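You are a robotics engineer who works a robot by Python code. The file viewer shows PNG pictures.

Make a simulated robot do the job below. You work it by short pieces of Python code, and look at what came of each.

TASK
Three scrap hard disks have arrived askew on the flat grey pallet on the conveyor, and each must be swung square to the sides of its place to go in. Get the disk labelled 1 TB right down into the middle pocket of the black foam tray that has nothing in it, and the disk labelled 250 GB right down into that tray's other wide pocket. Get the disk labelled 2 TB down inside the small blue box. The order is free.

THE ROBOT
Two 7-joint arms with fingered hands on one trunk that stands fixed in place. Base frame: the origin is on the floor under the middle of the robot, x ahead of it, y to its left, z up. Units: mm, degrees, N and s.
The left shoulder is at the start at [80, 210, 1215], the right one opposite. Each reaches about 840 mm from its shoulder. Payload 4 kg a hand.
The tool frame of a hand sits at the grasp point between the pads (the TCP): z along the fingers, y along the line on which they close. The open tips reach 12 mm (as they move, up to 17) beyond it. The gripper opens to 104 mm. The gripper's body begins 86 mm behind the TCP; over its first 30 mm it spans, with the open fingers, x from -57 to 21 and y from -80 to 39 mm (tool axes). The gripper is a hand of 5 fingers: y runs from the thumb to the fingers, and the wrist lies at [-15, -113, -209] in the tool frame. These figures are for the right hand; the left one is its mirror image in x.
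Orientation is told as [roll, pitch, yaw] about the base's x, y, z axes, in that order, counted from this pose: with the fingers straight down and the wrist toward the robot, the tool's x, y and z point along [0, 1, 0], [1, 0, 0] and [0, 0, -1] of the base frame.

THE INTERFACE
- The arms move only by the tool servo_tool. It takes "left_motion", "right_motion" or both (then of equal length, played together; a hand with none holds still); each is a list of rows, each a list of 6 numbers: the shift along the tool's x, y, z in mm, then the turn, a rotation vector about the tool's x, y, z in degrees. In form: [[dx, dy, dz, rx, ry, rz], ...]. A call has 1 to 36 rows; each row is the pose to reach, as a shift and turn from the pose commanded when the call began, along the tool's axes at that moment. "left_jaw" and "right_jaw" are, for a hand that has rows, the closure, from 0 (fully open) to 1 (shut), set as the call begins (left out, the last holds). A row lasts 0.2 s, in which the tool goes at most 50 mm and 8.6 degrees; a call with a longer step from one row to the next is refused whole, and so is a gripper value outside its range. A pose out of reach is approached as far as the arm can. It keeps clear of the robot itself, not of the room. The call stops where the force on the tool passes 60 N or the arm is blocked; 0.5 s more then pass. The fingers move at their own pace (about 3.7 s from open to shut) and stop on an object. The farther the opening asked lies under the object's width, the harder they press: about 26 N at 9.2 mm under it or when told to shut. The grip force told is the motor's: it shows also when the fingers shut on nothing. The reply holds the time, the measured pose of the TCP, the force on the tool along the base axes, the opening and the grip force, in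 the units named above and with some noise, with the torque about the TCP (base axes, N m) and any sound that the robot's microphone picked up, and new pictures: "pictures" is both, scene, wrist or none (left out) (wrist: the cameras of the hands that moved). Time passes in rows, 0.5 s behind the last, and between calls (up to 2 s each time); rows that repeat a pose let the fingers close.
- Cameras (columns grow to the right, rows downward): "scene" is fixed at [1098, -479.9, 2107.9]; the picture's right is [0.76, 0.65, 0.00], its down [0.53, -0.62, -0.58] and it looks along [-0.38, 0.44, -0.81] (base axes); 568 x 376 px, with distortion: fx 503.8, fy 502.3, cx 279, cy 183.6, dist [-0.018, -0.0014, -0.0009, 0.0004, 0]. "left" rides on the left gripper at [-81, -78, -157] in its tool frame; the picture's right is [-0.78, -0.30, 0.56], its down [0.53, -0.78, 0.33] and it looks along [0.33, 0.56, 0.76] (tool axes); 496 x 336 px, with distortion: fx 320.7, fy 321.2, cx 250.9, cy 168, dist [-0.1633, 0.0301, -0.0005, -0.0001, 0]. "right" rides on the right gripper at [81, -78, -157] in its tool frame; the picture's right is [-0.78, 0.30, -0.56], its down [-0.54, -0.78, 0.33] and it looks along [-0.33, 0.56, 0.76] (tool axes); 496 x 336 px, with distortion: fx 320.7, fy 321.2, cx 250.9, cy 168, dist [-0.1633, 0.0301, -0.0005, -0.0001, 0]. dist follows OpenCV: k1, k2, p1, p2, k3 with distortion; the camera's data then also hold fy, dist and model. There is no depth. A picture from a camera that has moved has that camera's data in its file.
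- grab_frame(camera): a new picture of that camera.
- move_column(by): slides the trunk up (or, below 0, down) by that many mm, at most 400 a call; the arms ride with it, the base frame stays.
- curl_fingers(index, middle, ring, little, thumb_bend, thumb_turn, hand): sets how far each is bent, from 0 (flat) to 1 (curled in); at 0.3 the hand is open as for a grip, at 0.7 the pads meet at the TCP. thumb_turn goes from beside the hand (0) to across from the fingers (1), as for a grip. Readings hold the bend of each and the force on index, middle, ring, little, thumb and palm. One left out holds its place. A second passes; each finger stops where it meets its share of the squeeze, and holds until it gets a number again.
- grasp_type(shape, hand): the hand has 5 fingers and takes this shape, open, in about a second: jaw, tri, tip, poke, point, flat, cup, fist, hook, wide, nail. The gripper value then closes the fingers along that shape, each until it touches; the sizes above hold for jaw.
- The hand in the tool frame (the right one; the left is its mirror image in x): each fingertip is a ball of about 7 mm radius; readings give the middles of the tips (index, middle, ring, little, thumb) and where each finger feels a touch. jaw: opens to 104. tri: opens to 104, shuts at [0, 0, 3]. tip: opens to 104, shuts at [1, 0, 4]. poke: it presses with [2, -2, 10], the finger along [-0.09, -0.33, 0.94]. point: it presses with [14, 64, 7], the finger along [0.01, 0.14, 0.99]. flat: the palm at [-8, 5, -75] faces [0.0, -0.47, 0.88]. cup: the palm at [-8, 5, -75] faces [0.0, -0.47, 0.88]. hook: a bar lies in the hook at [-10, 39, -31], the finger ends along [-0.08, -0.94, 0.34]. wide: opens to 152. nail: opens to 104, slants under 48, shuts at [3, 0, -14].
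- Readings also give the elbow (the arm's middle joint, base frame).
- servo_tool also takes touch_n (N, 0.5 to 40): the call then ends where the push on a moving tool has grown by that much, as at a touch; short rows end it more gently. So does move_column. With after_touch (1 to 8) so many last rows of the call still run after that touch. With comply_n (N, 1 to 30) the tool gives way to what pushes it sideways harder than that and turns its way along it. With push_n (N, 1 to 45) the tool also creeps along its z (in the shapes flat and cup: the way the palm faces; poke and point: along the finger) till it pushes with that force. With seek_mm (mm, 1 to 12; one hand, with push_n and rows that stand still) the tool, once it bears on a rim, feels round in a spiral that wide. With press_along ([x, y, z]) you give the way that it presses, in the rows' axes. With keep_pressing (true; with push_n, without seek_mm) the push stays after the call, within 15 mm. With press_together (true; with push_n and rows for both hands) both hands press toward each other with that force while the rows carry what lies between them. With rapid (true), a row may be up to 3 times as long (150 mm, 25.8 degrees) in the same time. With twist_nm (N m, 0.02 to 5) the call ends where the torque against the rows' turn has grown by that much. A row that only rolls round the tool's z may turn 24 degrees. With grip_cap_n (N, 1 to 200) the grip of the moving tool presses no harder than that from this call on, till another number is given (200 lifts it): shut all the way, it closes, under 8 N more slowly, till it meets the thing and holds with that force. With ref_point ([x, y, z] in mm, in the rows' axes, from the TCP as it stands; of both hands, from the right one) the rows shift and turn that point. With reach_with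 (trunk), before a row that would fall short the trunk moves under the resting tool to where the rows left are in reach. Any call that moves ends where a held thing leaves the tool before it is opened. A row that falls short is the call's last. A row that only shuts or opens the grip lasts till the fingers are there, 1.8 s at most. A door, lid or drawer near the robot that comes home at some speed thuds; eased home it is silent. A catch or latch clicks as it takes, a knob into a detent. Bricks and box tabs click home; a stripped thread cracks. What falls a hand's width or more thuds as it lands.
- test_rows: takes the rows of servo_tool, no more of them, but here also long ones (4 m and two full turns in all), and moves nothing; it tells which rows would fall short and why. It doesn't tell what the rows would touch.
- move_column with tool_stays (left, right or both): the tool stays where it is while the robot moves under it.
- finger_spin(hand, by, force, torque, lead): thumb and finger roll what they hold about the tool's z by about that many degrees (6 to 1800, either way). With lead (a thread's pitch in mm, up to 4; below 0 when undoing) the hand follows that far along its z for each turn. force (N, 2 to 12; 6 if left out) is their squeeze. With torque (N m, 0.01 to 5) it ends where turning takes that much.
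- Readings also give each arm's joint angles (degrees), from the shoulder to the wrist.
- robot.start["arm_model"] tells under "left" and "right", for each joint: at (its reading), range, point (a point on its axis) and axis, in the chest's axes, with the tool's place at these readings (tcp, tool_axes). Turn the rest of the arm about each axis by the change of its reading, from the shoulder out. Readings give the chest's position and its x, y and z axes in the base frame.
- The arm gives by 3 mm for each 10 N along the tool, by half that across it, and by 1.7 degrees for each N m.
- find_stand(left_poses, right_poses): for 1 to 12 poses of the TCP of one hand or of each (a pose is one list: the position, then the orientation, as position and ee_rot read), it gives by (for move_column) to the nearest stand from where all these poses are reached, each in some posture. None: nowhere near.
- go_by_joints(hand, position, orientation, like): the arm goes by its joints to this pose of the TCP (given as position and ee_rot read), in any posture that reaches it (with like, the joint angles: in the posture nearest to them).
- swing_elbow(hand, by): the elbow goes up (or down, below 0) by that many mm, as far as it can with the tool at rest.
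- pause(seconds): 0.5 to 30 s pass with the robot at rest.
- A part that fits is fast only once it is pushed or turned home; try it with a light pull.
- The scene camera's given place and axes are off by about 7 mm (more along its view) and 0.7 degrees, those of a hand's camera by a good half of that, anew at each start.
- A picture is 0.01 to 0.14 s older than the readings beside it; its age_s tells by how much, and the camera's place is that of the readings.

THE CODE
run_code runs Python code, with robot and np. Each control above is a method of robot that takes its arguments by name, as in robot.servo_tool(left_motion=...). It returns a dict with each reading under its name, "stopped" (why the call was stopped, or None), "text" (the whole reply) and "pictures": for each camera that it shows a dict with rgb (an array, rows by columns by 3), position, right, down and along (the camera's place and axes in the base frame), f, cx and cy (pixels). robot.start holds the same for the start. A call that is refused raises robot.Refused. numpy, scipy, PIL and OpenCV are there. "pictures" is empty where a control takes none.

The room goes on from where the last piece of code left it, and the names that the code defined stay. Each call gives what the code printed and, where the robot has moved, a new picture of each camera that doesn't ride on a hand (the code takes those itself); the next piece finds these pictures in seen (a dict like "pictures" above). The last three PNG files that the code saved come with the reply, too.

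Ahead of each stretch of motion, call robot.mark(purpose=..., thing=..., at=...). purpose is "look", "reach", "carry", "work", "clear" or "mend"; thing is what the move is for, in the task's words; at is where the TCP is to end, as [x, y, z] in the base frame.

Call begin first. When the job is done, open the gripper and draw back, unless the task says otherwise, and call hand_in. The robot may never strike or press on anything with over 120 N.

Request:
begin()

```text
The code runs in /workdir/runs/start0.
clock: 0.0
left_position: [420.9, 416.2, 1197.1]
left_ee_rot: [-0.1, 0.1, 0.0]
left_wrist_force: [0.2, 0.6, -0.1]
left_wrist_torque: [-0.02, 0.0, 0.01]
left_opening: 103.8
left_grip_force: 0.0
left_shape: jaw
left_bend: [0.3, 0.3, 0.3, 0.3, 0.3, 0.97]
left_finger forces: [0.0, 0.0, 0.1, 0.0, 0.1, 0.0]
left_fingertips: [[-5.5, 57.3, 3.0], [10.9, 58.5, 3.9], [27.4, 60.2, 0.0], [43.8, 56.1, -18.7], [0.5, -59.3, 1.7]]
left_joint angles: [76.3, 83.7, -36.9, 96.7, 78.2, -107.2, 10.2]
left_elbow: [136.4, 504.5, 1164.9]
right_position: [588.5, -61.8, 1141.7]
right_ee_rot: [0.0, 0.0, 0.1]
right_wrist_force: [0.5, 0.6, 0.3]
right_wrist_torque: [-0.01, 0.02, 0.02]
right_opening: 103.5
right_grip_force: 0.1
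right_shape: jaw
right_bend: [0.3, 0.3, 0.3, 0.3, 0.3, 0.97]
right_finger forces: [0.0, 0.0, 0.0, 0.0, 0.0, 0.0]
right_fingertips: [[6.5, 58.3, 3.2], [-11.8, 58.9, 3.8], [-28.4, 59.0, 0.0], [-43.8, 57.3, -19.4], [-0.1, -58.4, 2.0]]
right_joint angles: [6.7, 77.7, -39.4, 79.3, 29.6, -108.1, 37.6]
right_elbow: [365.7, -255.3, 1136.5]
trunk travel left (down, up): [-590.0, 250.0]
chest position: [3.0, 2.4, 1213.4]
chest axes: [[1.0, 0.0, -0.0027], [0.0, 1.0, -0.0012], [0.0027, 0.0012, 1.0]]
at 0 s; pictures: scene
```

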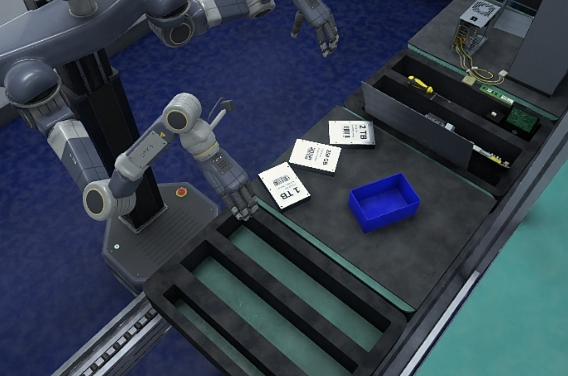

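```python
from PIL import Image
import cv2
print(robot.start.keys())
print(robot.start['text'])
print(robot.start['arm_model'])
P0=robot.start['pictures']['scene']
print({k:v for k,v in P0.items() if k!='rgb'})
def save(p,name,s=3,crop=None):
    im=p['rgb'] if isinstance(p,dict) else p
    if crop: im=im[crop[1]:crop[3],crop[0]:crop[2]]
    im=cv2.resize(np.ascontiguousarray(im).astype(np.uint8),None,fx=s,fy=s,interpolation=cv2.INTER_CUBIC)
    Image.fromarray(im).save(name)
save(P0,'s0.png',3)
L0=robot.grab_frame(camera='left');R0=robot.grab_frame(camera='right')
print(R0.keys(), R0['text'])
L0=L0['pictures']['left'];R0=R0['pictures']['right']
save(L0,'l0.png',2);save(R0,'r0.png',2)
print({k:v for k,v in R0.items() if k!='rgb'})
```

```text
dict_keys(['stopped', 'text', 'clock', 'left_position', 'left_ee_rot', 'left_wrist_force', 'left_wrist_torque', 'left_opening', 'left_grip_force', 'left_shape', 'left_bend', 'left_finger forces', 'left_fingertips', 'left_joint angles', 'left_elbow', 'right_position', 'right_ee_rot', 'right_wrist_force', 'right_wrist_torque', 'right_opening', 'right_grip_force', 'right_shape', 'right_bend', 'right_finger forces', 'right_fingertips', 'right_joint angles', 'right_elbow', 'trunk travel left (down, up)', 'chest position', 'chest axes', 'pictures', 'arm_model'])
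clock: 0.0
left_position: [420.9, 416.2, 1197.1]
left_ee_rot: [-0.1, 0.1, 0.0]
left_wrist_force: [0.2, 0.6, -0.1]
left_wrist_torque: [-0.02, 0.0, 0.01]
left_opening: 103.8
left_grip_force: 0.0
left_shape: jaw
left_bend: [0.3, 0.3, 0.3, 0.3, 0.3, 0.97]
left_finger forces: [0.0, 0.0, 0.1, 0.0, 0.1, 0.0]
left_fingertips: [[-5.5, 57.3, 3.0], [10.9, 58.5, 3.9], [27.4, 60.2, 0.0], [43.8, 56.1, -18.7], [0.5, -59.3, 1.7]]
left_joint angles: [76.3, 83.7, -36.9, 96.7, 78.2, -107.2, 10.2]
left_elbow: [136.4, 504.5, 1164.9]
right_position: [588.5, -61.8, 1141.7]
right_ee_rot: [0.0, 0.0, 0.1]
right_wrist_force: [0.5, 0.6, 0.3]
right_wrist_torque: [-0.01, 0.02, 0.02]
right_opening: 103.5
right_grip_force: 0.1
right_shape: jaw
right_bend: [0.3, 0.3, 0.3, 0.3, 0.3, 0.97]
right_finger forces: [0.0, 0.0, 0.0, 0.0, 0.0, 0.0]
right_fingertips: [[6.5, 58.3, 3.2], [-11.8, 58.9, 3.8], [-28.4, 59.0, 0.0], [-43.8, 57.3, -19.4], [-0.1, -58.4, 2.0]]
right_joint angles: [6.7, 77.7, -39.4, 79.3, 29.6, -108.1, 37.6]
right_elbow: [365.7, -255.3, 1136.5]
trunk travel left (down, up): [-590.0, 250.0]
chest position: [3.0, 2.4, 1213.4]
chest axes: [[1.0, 0.0, -0.0027], [0.0, 1.0, -0.0012], [0.0027, 0.0012, 1.0]]
{'left': {'at': [76.34, 83.75, -36.85, 96.69, 78.19, -107.18, 10.19], 'range': [[-107.0, 107.0], [-66.0, 124.0], [-147.0, 147.0], [2.0, 147.0], [-164.0, 164.0], [-115.0, 115.0], [-172.0, 172.0]], 'point': [[76.6, 208.5, 70.6], [76.8, 208.5, 0.6], [97.9, 295.5, -9.1], [135.3, 499.5, -47.5], [183.9, 464.1, 29.9], [300.1, 429.5, 194.0], [342.5, 429.5, 138.2]], 'axis': [[-0.0027, -0.0012, 1.0], [0.9717, -0.2362, 0.0023], [-0.2351, -0.9661, 0.1071], [0.7637, -0.2517, -0.5945], [-0.5698, 0.17, -0.804], [-0.1408, -0.9841, -0.1083], [-0.6052, -0.0011, 0.7961]], 'slides': [False, False, False, False, False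, False, False], 'tcp': [414.5, 414.7, -14.8], 'tool_axes': [[0.0, 1.0, 0.0013], [1.0, 0.0, 0.0042], [0.0042, 0.0013, -1.0]]}, 'right': {'at': [6.69, 77.73, -39.44, 79.35, 29.58, -108.14, 37.63], 'range': [[-107.0, 107.0], [-66.0, 124.0], [-147.0, 147.0], [2.0, 147.0], [-164.0, 164.0], [-115.0, 115.0], [-172.0, 172.0]], 'point': [[76.6, -211.5, 70.0], [76.8, -211.5, 0.0], [164.2, -221.7, -18.9], [363.4, -257.8, -78.1], [384.6, -197.6, -3.6], [468.3, -79.5, 140.1], [510.7, -79.3, 84.3]], 'axis': [[0.0027, 0.0012, -1.0], [-0.1165, -0.9932, -0.0015], [0.9711, -0.1136, -0.2101], [0.0425, -0.7835, 0.6199], [0.4105, 0.5794, 0.7041], [0.4865, -0.7923, 0.3682], [0.6051, 0.0016, -0.7962]], 'slides': [False, False, False, False, False, False, False], 'tcp': [582.6, -64.1, -68.7], 'tool_axes': [[-0.0005, 1.0, 0.0016], [1.0, 0.0005, 0.0041], [0.0041, 0.0016, -1.0]]}}
{'position': array([1098. , -479.9, 2107.9]), 'right': array([0.7594, 0.6506, 0.    ]), 'down': array([ 0.5289, -0.6174, -0.5823]), 'along': array([-0.3788,  0.4422, -0.813 ]), 'f': 503.8, 'cx': 279.0, 'cy': 183.6, 'fy': 502.3, 'dist': array([-0.018 , -0.0014, -0.0009,  0.0004,  0.    ]), 'model': 'radial', 'age_s': 0.102}
dict_keys(['stopped', 'text', 'taken', 'pictures']) taken
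{'position': array([ 508.9,   20.7, 1301. ]), 'right': array([ 0.2969, -0.7752,  0.5576]), 'down': array([-0.7767, -0.5357, -0.3312]), 'along': array([ 0.5555, -0.3348, -0.7612]), 'f': 320.7, 'cx': 250.9, 'cy': 168.0, 'fy': 321.2, 'dist': array([-1.633e-01,  3.010e-02, -5.000e-04, -1.000e-04,  0.000e+00]), 'model': 'radial', 'age_s': 0.025}
at 0 s; pictures: s0.png, l0.png, r0.png
```

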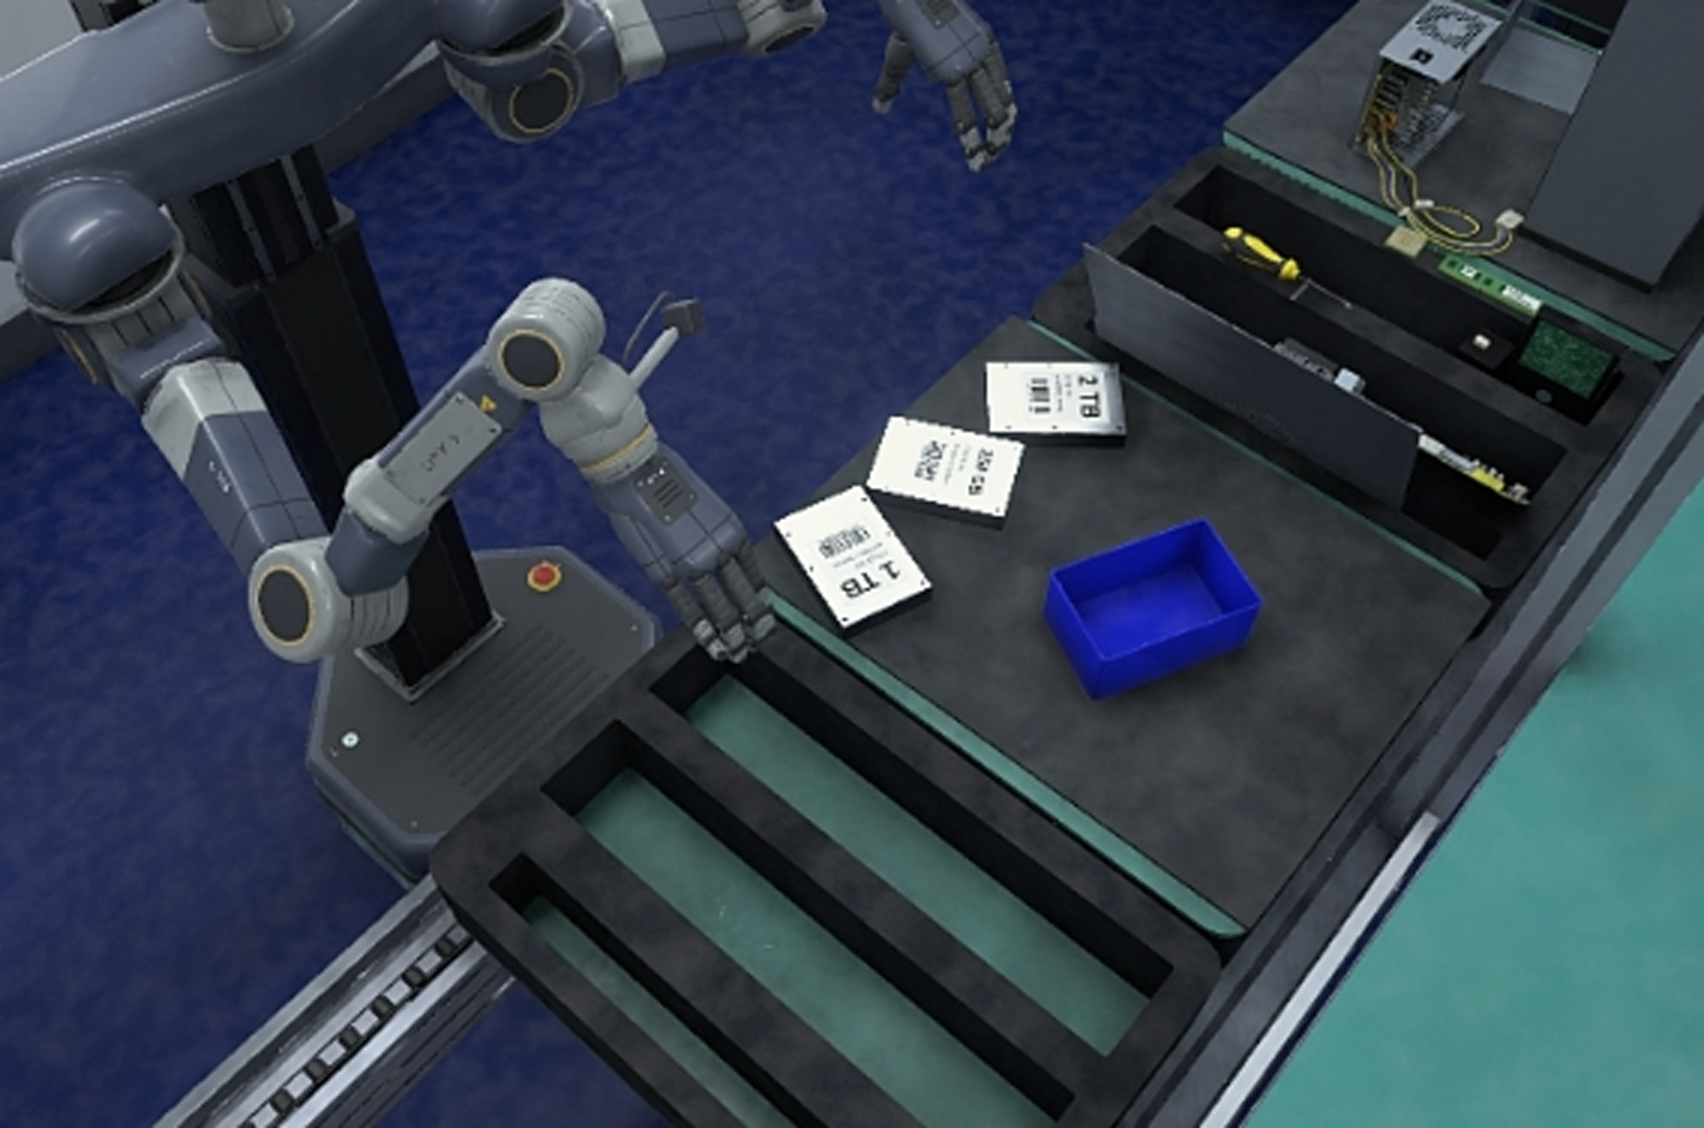

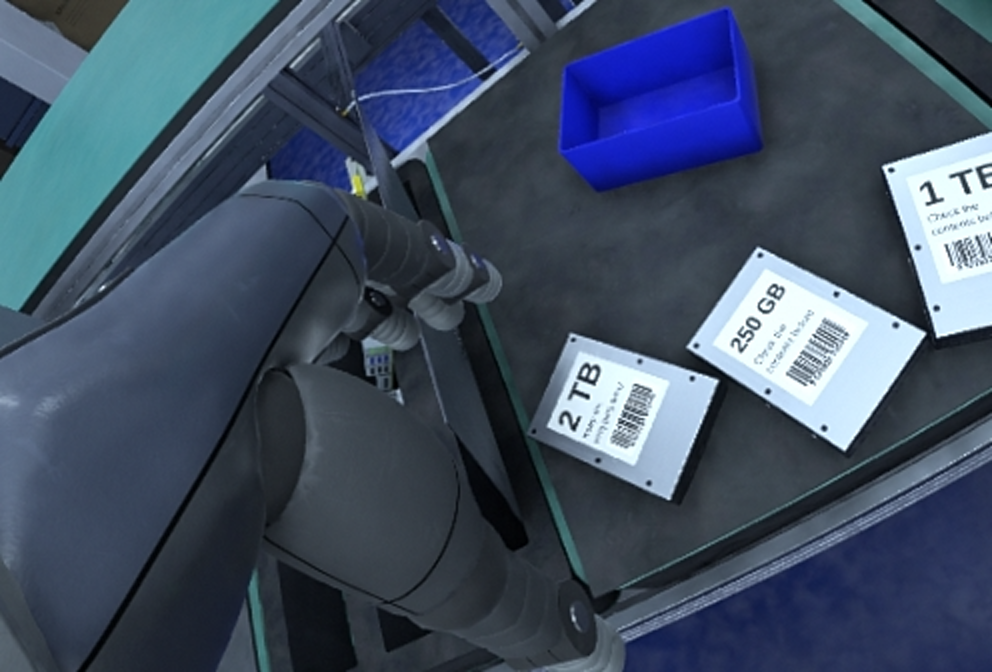

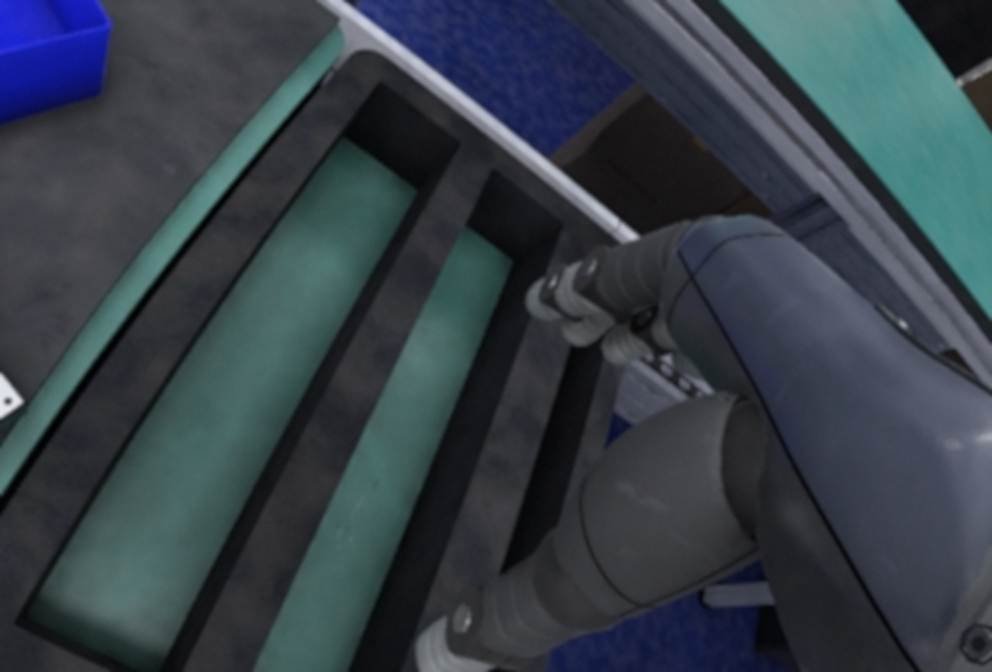

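```python
def avg(cam,n=8):
    ps=[robot.grab_frame(camera=cam)['pictures'][cam] for _ in range(n)]
    p=dict(ps[-1]); p['rgb']=np.mean([q['rgb'].astype(float) for q in ps],0)
    for k in ['position','right','down','along']: p[k]=np.mean([q[k] for q in ps],0)
    return p
S0=avg('scene');L0=avg('left');R0=avg('right')
def K(p): return np.array([[p['f'],0,p['cx']],[0,p.get('fy',p['f']),p['cy']],[0,0,1]])
def Rm(p): return np.array([p['right'],p['down'],p['along']])
def ray(p,uv):
    x=cv2.undistortPointsIter(np.array([[uv]],float),K(p),np.array(p['dist']),None,None,(3,50,1e-9))[0,0]
    d=Rm(p).T@np.array([x[0],x[1],1]); return d/np.linalg.norm(d)
def onz(p,uv,z):
    d=ray(p,uv); return p['position']+d*(z-p['position'][2])/d[2]
def proj(p,X):
    X=np.atleast_2d(np.array(X,float)); c=(X-p['position'])@Rm(p).T
    return cv2.projectPoints(c,np.zeros(3),np.zeros(3),K(p),np.array(p['dist']))[0][:,0]
def tri(obs):
    A=np.zeros((3,3));b=np.zeros(3)
    for p,uv in obs:
        d=ray(p,uv);M=np.eye(3)-np.outer(d,d);A+=M;b+=M@p['position']
    X=np.linalg.solve(A,b)
    return X,[np.round(proj(p,X)[0]-uv,1) for p,uv in obs]
def zoom(p,name,crop,s=6,gamma=1,pts=None,step=10):
    im=p['rgb'][crop[1]:crop[3],crop[0]:crop[2]].astype(float)
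    im=255*(np.clip(im,0,255)/255)**gamma
    im=np.clip(cv2.resize(im,None,fx=s,fy=s,interpolation=cv2.INTER_CUBIC),0,255).astype(np.uint8).copy()
    for u in range((crop[0]//step+1)*step,crop[2],step):
        x=int((u-crop[0]+.5)*s); cv2.line(im,(x,0),(x,8),(255,255,0),1); cv2.putText(im,str(u),(x-12,20),0,.35,(255,255,0),1)
    for v in range((crop[1]//step+1)*step,crop[3],step):
        y=int((v-crop[1]+.5)*s); cv2.line(im,(0,y),(8,y),(255,255,0),1); cv2.putText(im,str(v),(10,y+4),0,.35,(255,255,0),1)
    if pts is not None:
        for q in pts:
            cv2.circle(im,(int((q[0]-crop[0]+.5)*s),int((q[1]-crop[1]+.5)*s)),3,(255,0,0),1)
    Image.fromarray(im).save(name)
zoom(S0,'a.png',(245,105,435,245),7)
zoom(L0,'b.png',(250,0,496,270),5)
zoom(S0,'c.png',(135,185,425,376),5,gamma=.6)
```

```text
at 0 s; pictures: a.png, b.png, c.png
```

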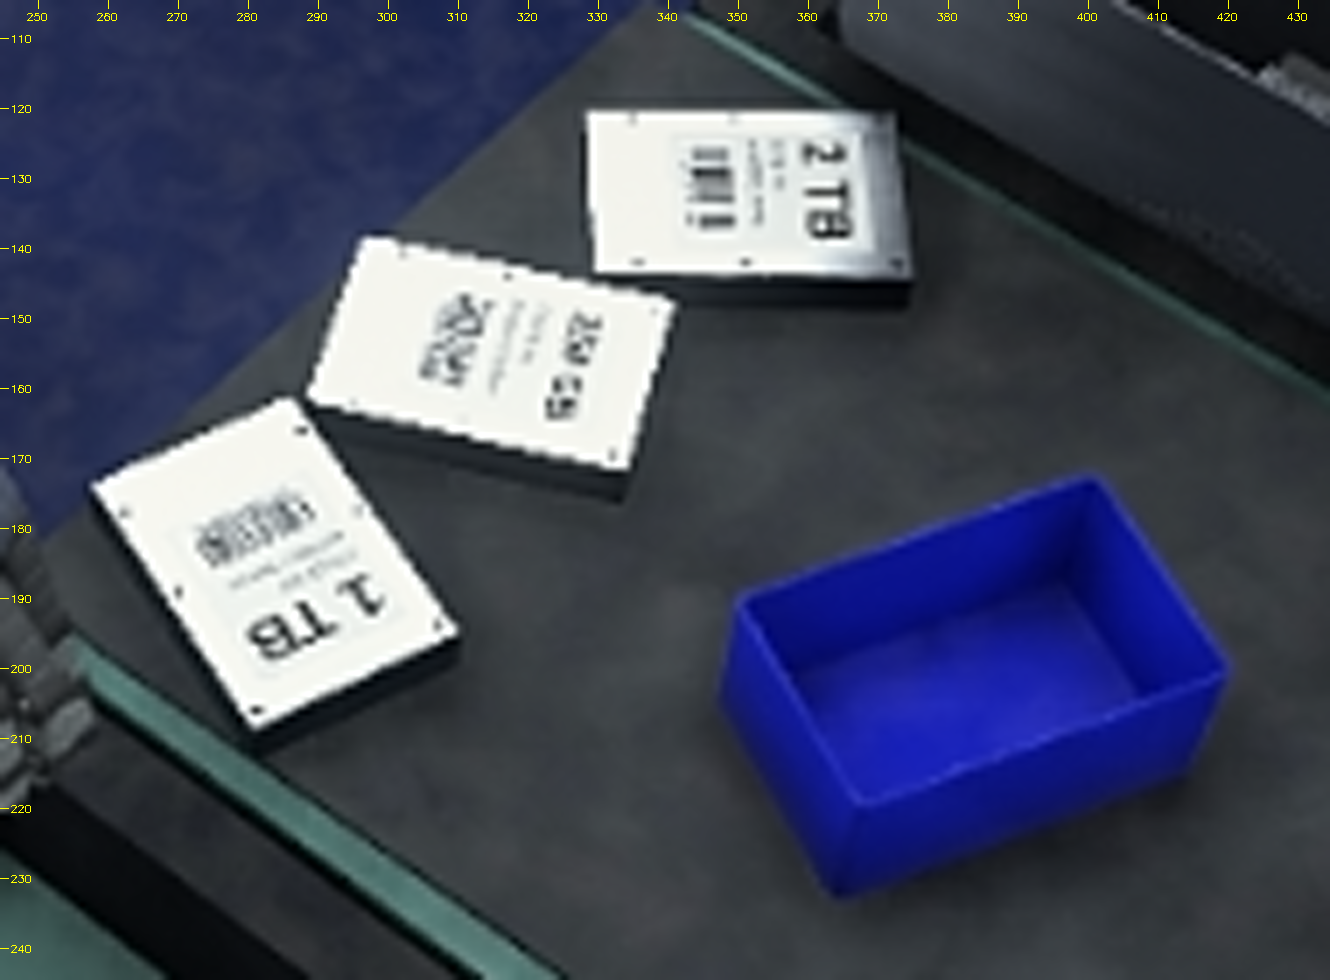

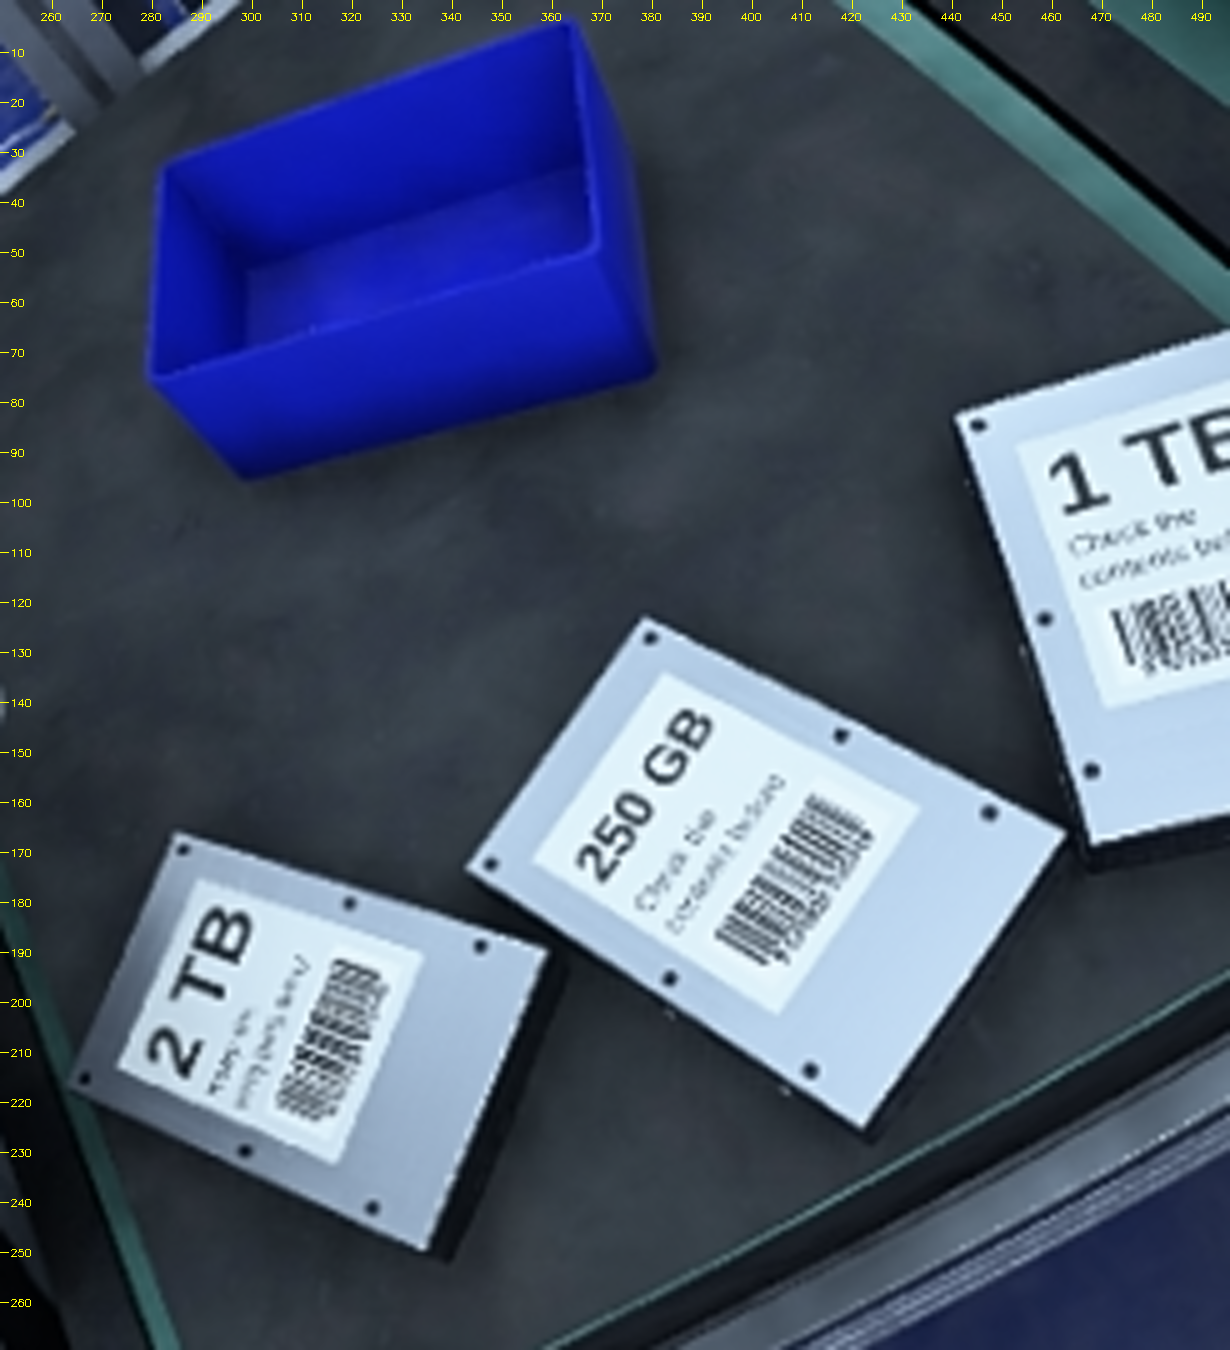

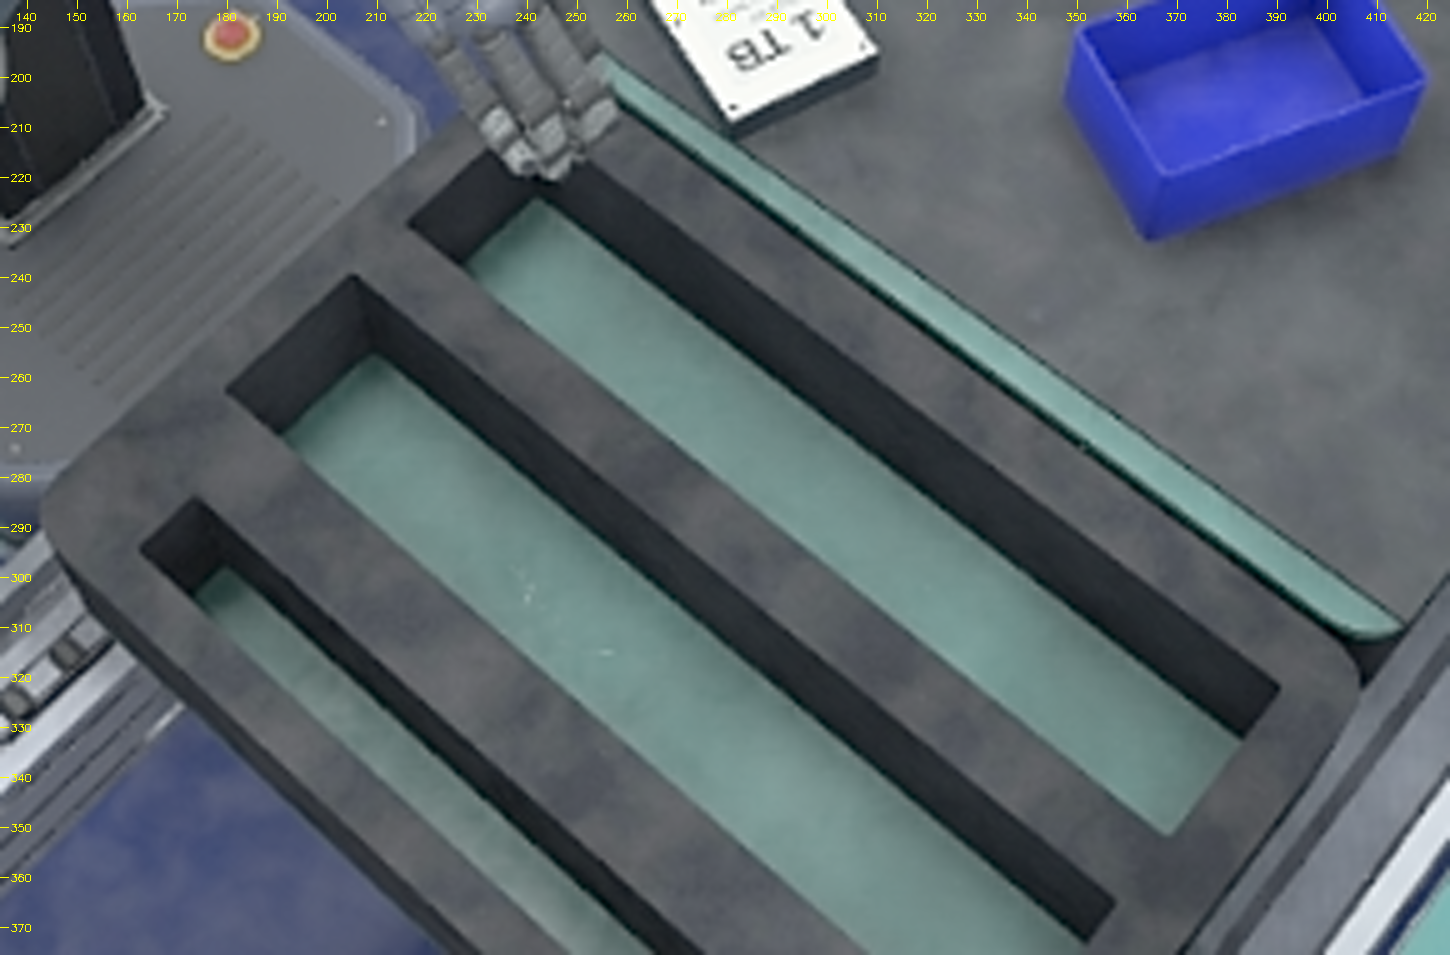

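```python
zoom(R0,'a.png',(0,0,320,336),4,gamma=.55)
def za(x,y): return np.array([245+x/7-.5,105+y/7-.5])
def zb(x,y): return np.array([250+x/5-.5,0+y/5-.5])
def zc(x,y): return np.array([135+x/5-.5,185+y/5-.5])
# corner names: TL, TR, BR, BL as label is read
obs={
'2_TL':[(S0,za(895,112)),(L0,zb(66,1085))],
'2_TR':[(S0,za(913,277)),(L0,zb(175,831))],
'2_BR':[(S0,za(595,273)),(L0,zb(551,950))],
'2_BL':[(S0,za(586,111)),(L0,zb(428,1251))],
'250_TL':[(S0,za(678,299)),(L0,zb(465,868))],
'250_TR':[(S0,za(628,472)),(L0,zb(645,616))],
'250_BR':[(S0,za(305,400)),(L0,zb(1067,832))],
'250_BL':[(S0,za(365,235)),(L0,zb(863,1130))],
'1_TL':[(S0,za(460,633)),(L0,zb(954,414))],
'1_BL':[(S0,za(292,396)),(L0,zb(1091,846))],
'bx1':[(S0,za(738,600)),(L0,zb(598,252))],
'bx2':[(S0,za(1096,473)),(L0,zb(148,380))],
'bx3':[(S0,za(1231,668)),(L0,zb(160,167))],
'bx4':[(S0,za(862,808)),(L0,zb(575,18))],
}
for k,o in obs.items():
    X,e=tri(o);print(k,X.round(1),e)
```

```text
2_TL [592.  567.3 881.7] [array([-2.8,  2.2]), array([-6.4, -0.2])]
2_TR [655.5 489.4 882.9] [array([-2.7,  1.9]), array([-5.7, -0.3])]
2_BR [543.  395.4 885.9] [array([-3.6,  1.5]), array([-8.1, -1.1])]
2_BL [479.7 472.1 884.5] [array([-3.5,  1.6]), array([-8.3, -1.3])]
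250_TL [581.6 406.1 886.9] [array([-3.6,  1.7]), array([-7.8, -0.9])]
250_TR [622.5 314.8 887.4] [array([-3.7,  1.3]), array([-7.4, -0.7])]
250_BR [490.7 254.6 891.3] [array([-3.6,  0.4]), array([-8.5, -1.7])]
250_BL [449.8 344.4 890.3] [array([-3.8,  0.7]), array([-9.1, -2.2])]
1_TL [619.7 201.8 889.8] [array([-3.8,  0.8]), array([-7.5, -0.7])]
1_BL [484.4 252.3 891.4] [array([-3.8,  0.4]), array([-9.1, -1.8])]
bx1 [715.3 259.9 936.7] [array([-3.5,  1.4]), array([-6.7, -0.3])]
bx2 [792.9 408.2 936.8] [array([-2.8,  2. ]), array([-5.2, -0.1])]
bx3 [886.8 360.  937.4] [array([-2.9,  2. ]), array([-4.8, -0.1])]
bx4 [810.2 210.1 937.9] [array([-3.7,  1.5]), array([-6.2, -0.1])]
at 0 s; pictures: a.png
```

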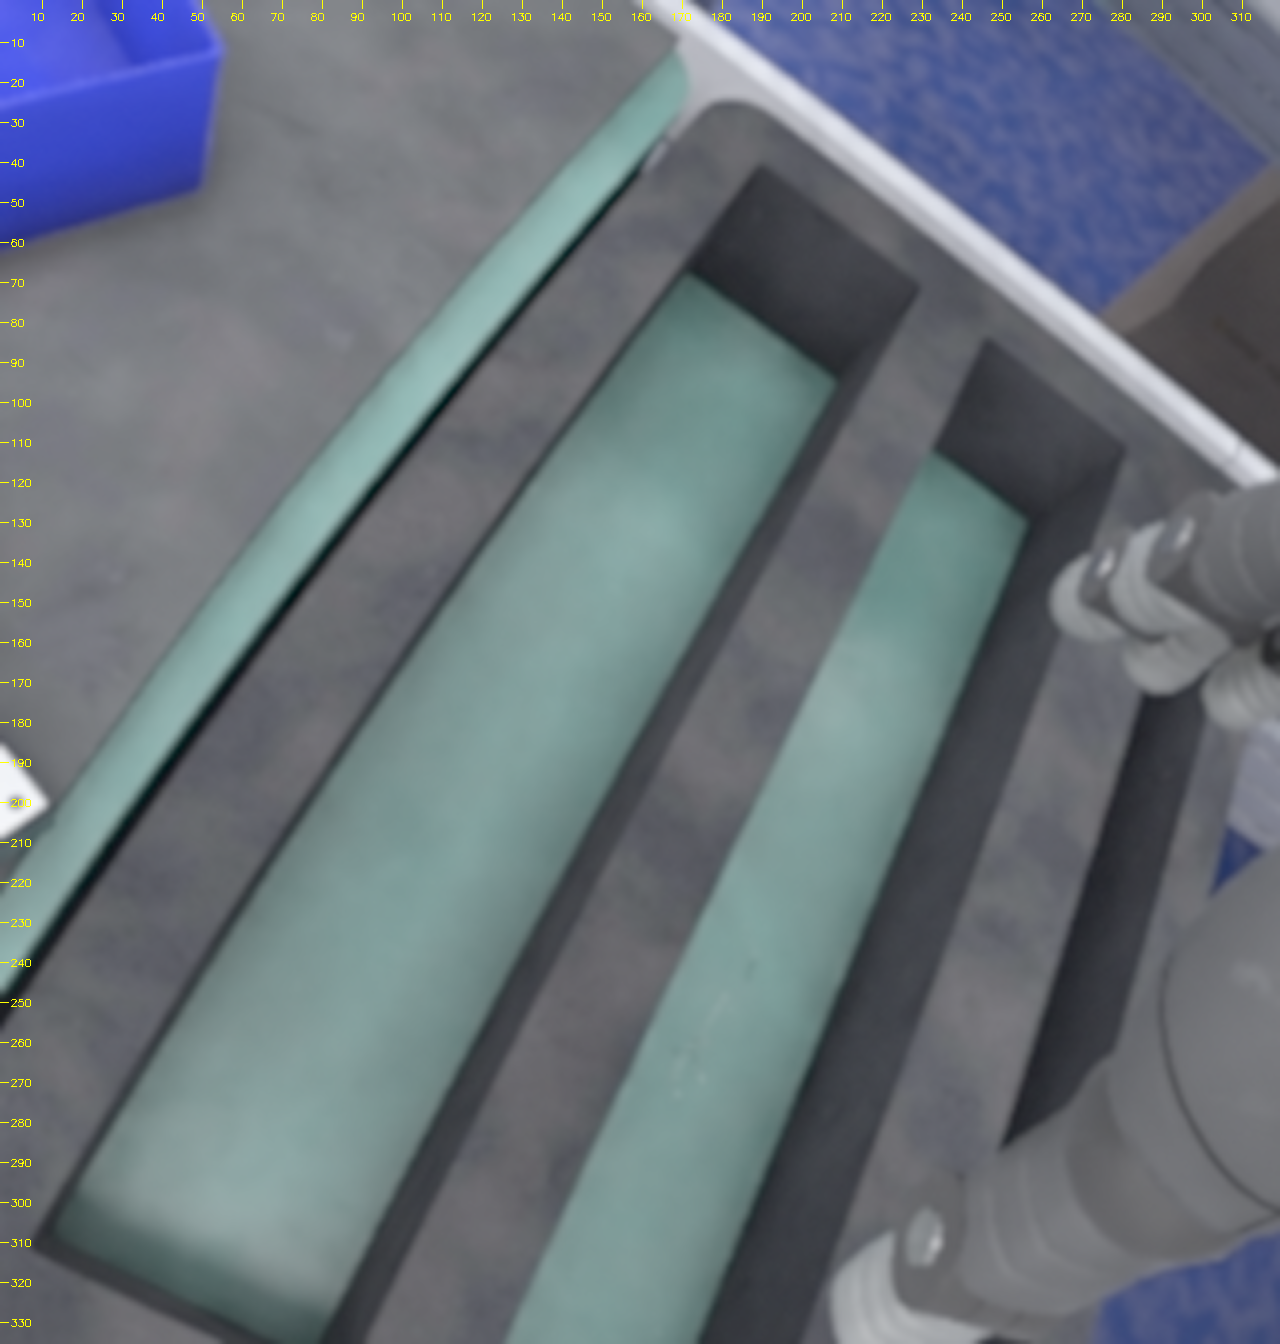

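```python
def zr(x,y): return np.array([x/4-.5,y/4-.5])
obs.update({
'1_TR':[(S0,za(253,731)),(R0,zr(50,803))],
'1_BR':[(S0,za(90,486))],
'A_fl':[(S0,zc(1281,687)),(R0,zr(762,164))],
'A_fr':[(S0,zc(1170,838)),(R0,zr(921,287))],
'A_nr':[(S0,zc(407,223))],
'A_nl':[(R0,zr(30,1249))],
'B_fl':[(S0,zc(1116,902)),(R0,zr(986,338))],
'B_fr':[(R0,zr(1127,449))],
'B_nl':[(S0,zc(354,273))],
'B_nr':[(S0,zc(225,389))],
'Ab_nl':[(S0,zc(539,198)),(R0,zr(54,1234))],
'Ab_fl':[(R0,zr(688,273))],
'Ab_fr':[(R0,zr(839,381))],
'Bb_fr':[(R0,zr(1029,520))],
'Bb_nl':[(S0,zc(374,353))],
'bxb4':[(S0,za(838,900)),(R0,zr(201,187))],
'bxb1':[(S0,za(720,692)),(L0,zb(657,372))],
'bxb2':[(L0,zb(243,481))],
'bxb3':[(S0,za(1188,775))],
'2b_TR':[(S0,za(909,306))],
'2b_BL':[(L0,zb(449,1262))],
'2b_BR':[(L0,zb(569,967))],
'250b_TR':[(S0,za(622,502))],
'1b_TL':[(S0,za(459,660))],
})
obs['bx4'].append((R0,zr(224,50)))
for k,o in obs.items():
    if len(o)>1:
        X,e=tri(o);print(k,X.round(1),e)
```

```text
2_TL [592.  567.3 881.7] [array([-2.8,  2.2]), array([-6.4, -0.2])]
2_TR [655.5 489.4 882.9] [array([-2.7,  1.9]), array([-5.7, -0.3])]
2_BR [543.  395.4 885.9] [array([-3.6,  1.5]), array([-8.1, -1.1])]
2_BL [479.7 472.1 884.5] [array([-3.5,  1.6]), array([-8.3, -1.3])]
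250_TL [581.6 406.1 886.9] [array([-3.6,  1.7]), array([-7.8, -0.9])]
250_TR [622.5 314.8 887.4] [array([-3.7,  1.3]), array([-7.4, -0.7])]
250_BR [490.7 254.6 891.3] [array([-3.6,  0.4]), array([-8.5, -1.7])]
250_BL [449.8 344.4 890.3] [array([-3.8,  0.7]), array([-9.1, -2.2])]
1_TL [619.7 201.8 889.8] [array([-3.8,  0.8]), array([-7.5, -0.7])]
1_BL [484.4 252.3 891.4] [array([-3.8,  0.4]), array([-9.1, -1.8])]
bx1 [715.3 259.9 936.7] [array([-3.5,  1.4]), array([-6.7, -0.3])]
bx2 [792.9 408.2 936.8] [array([-2.8,  2. ]), array([-5.2, -0.1])]
bx3 [886.8 360.  937.4] [array([-2.9,  2. ]), array([-4.8, -0.1])]
bx4 [809.3 209.3 934.7] [array([-4.3,  2.2]), array([-5. ,  1.2]), array([-0. , -3.7])]
1_TR [587.2 110.7 884.7] [array([-2.9,  1.5]), array([-4.2, -7.2])]
A_fl [1013.5   49.9  850.9] [array([-2.3,  1.7]), array([-1.7, -3.4])]
A_fr [1013.8  -50.3  850.2] [array([-2.5,  1.5]), array([-1.5, -3.2])]
B_fl [1011.6  -93.2  851.8] [array([-2.4,  1.3]), array([-1.3, -3. ])]
Ab_nl [482.   49.9 769.3] [array([-3.1,  0.3]), array([-2.2, -6.8])]
bxb4 [812.2 218.6 853.4] [array([-2.1,  2.2]), array([-3.3, -4.8])]
bxb1 [714.2 259.6 868.1] [array([-3.8,  1.4]), array([-6.8, -0.4])]
at 0 s; pictures: none, as the robot has not moved
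```

```python
from scipy.spatial.transform import Rotation as Rot
R00=np.array([[0,1,0],[1,0,0],[0,0,-1.]]).T
def RR(rpy): return Rot.from_euler('xyz',rpy,degrees=True).as_matrix()@R00
def rpy(R): return Rot.from_matrix(R@R00.T).as_euler('xyz',degrees=True)
def tips(r,h): return np.array(r[h+'_position'])+np.array(r[h+'_fingertips'])@RR(r[h+'_ee_rot']).T
st=robot.start
zoom(S0,'a.png',(280,0,350,70),12,gamma=.6,pts=proj(S0,tips(st,'left')))
zoom(S0,'b.png',(200,160,280,240),12,gamma=.6,pts=proj(S0,tips(st,'right')))
zoom(R0,'c1.png',(180,100,350,336),4,gamma=.6,pts=proj(R0,tips(st,'right')))
zoom(L0,'c2.png',(170,100,340,336),4,gamma=.6,pts=proj(L0,tips(st,'left')))
Image.fromarray(np.hstack([np.array(Image.open('c2.png')),np.array(Image.open('c1.png'))])).save('c.png')
import os; os.remove('c1.png');os.remove('c2.png')
```

```text
at 0 s; pictures: a.png, b.png, c.png
```

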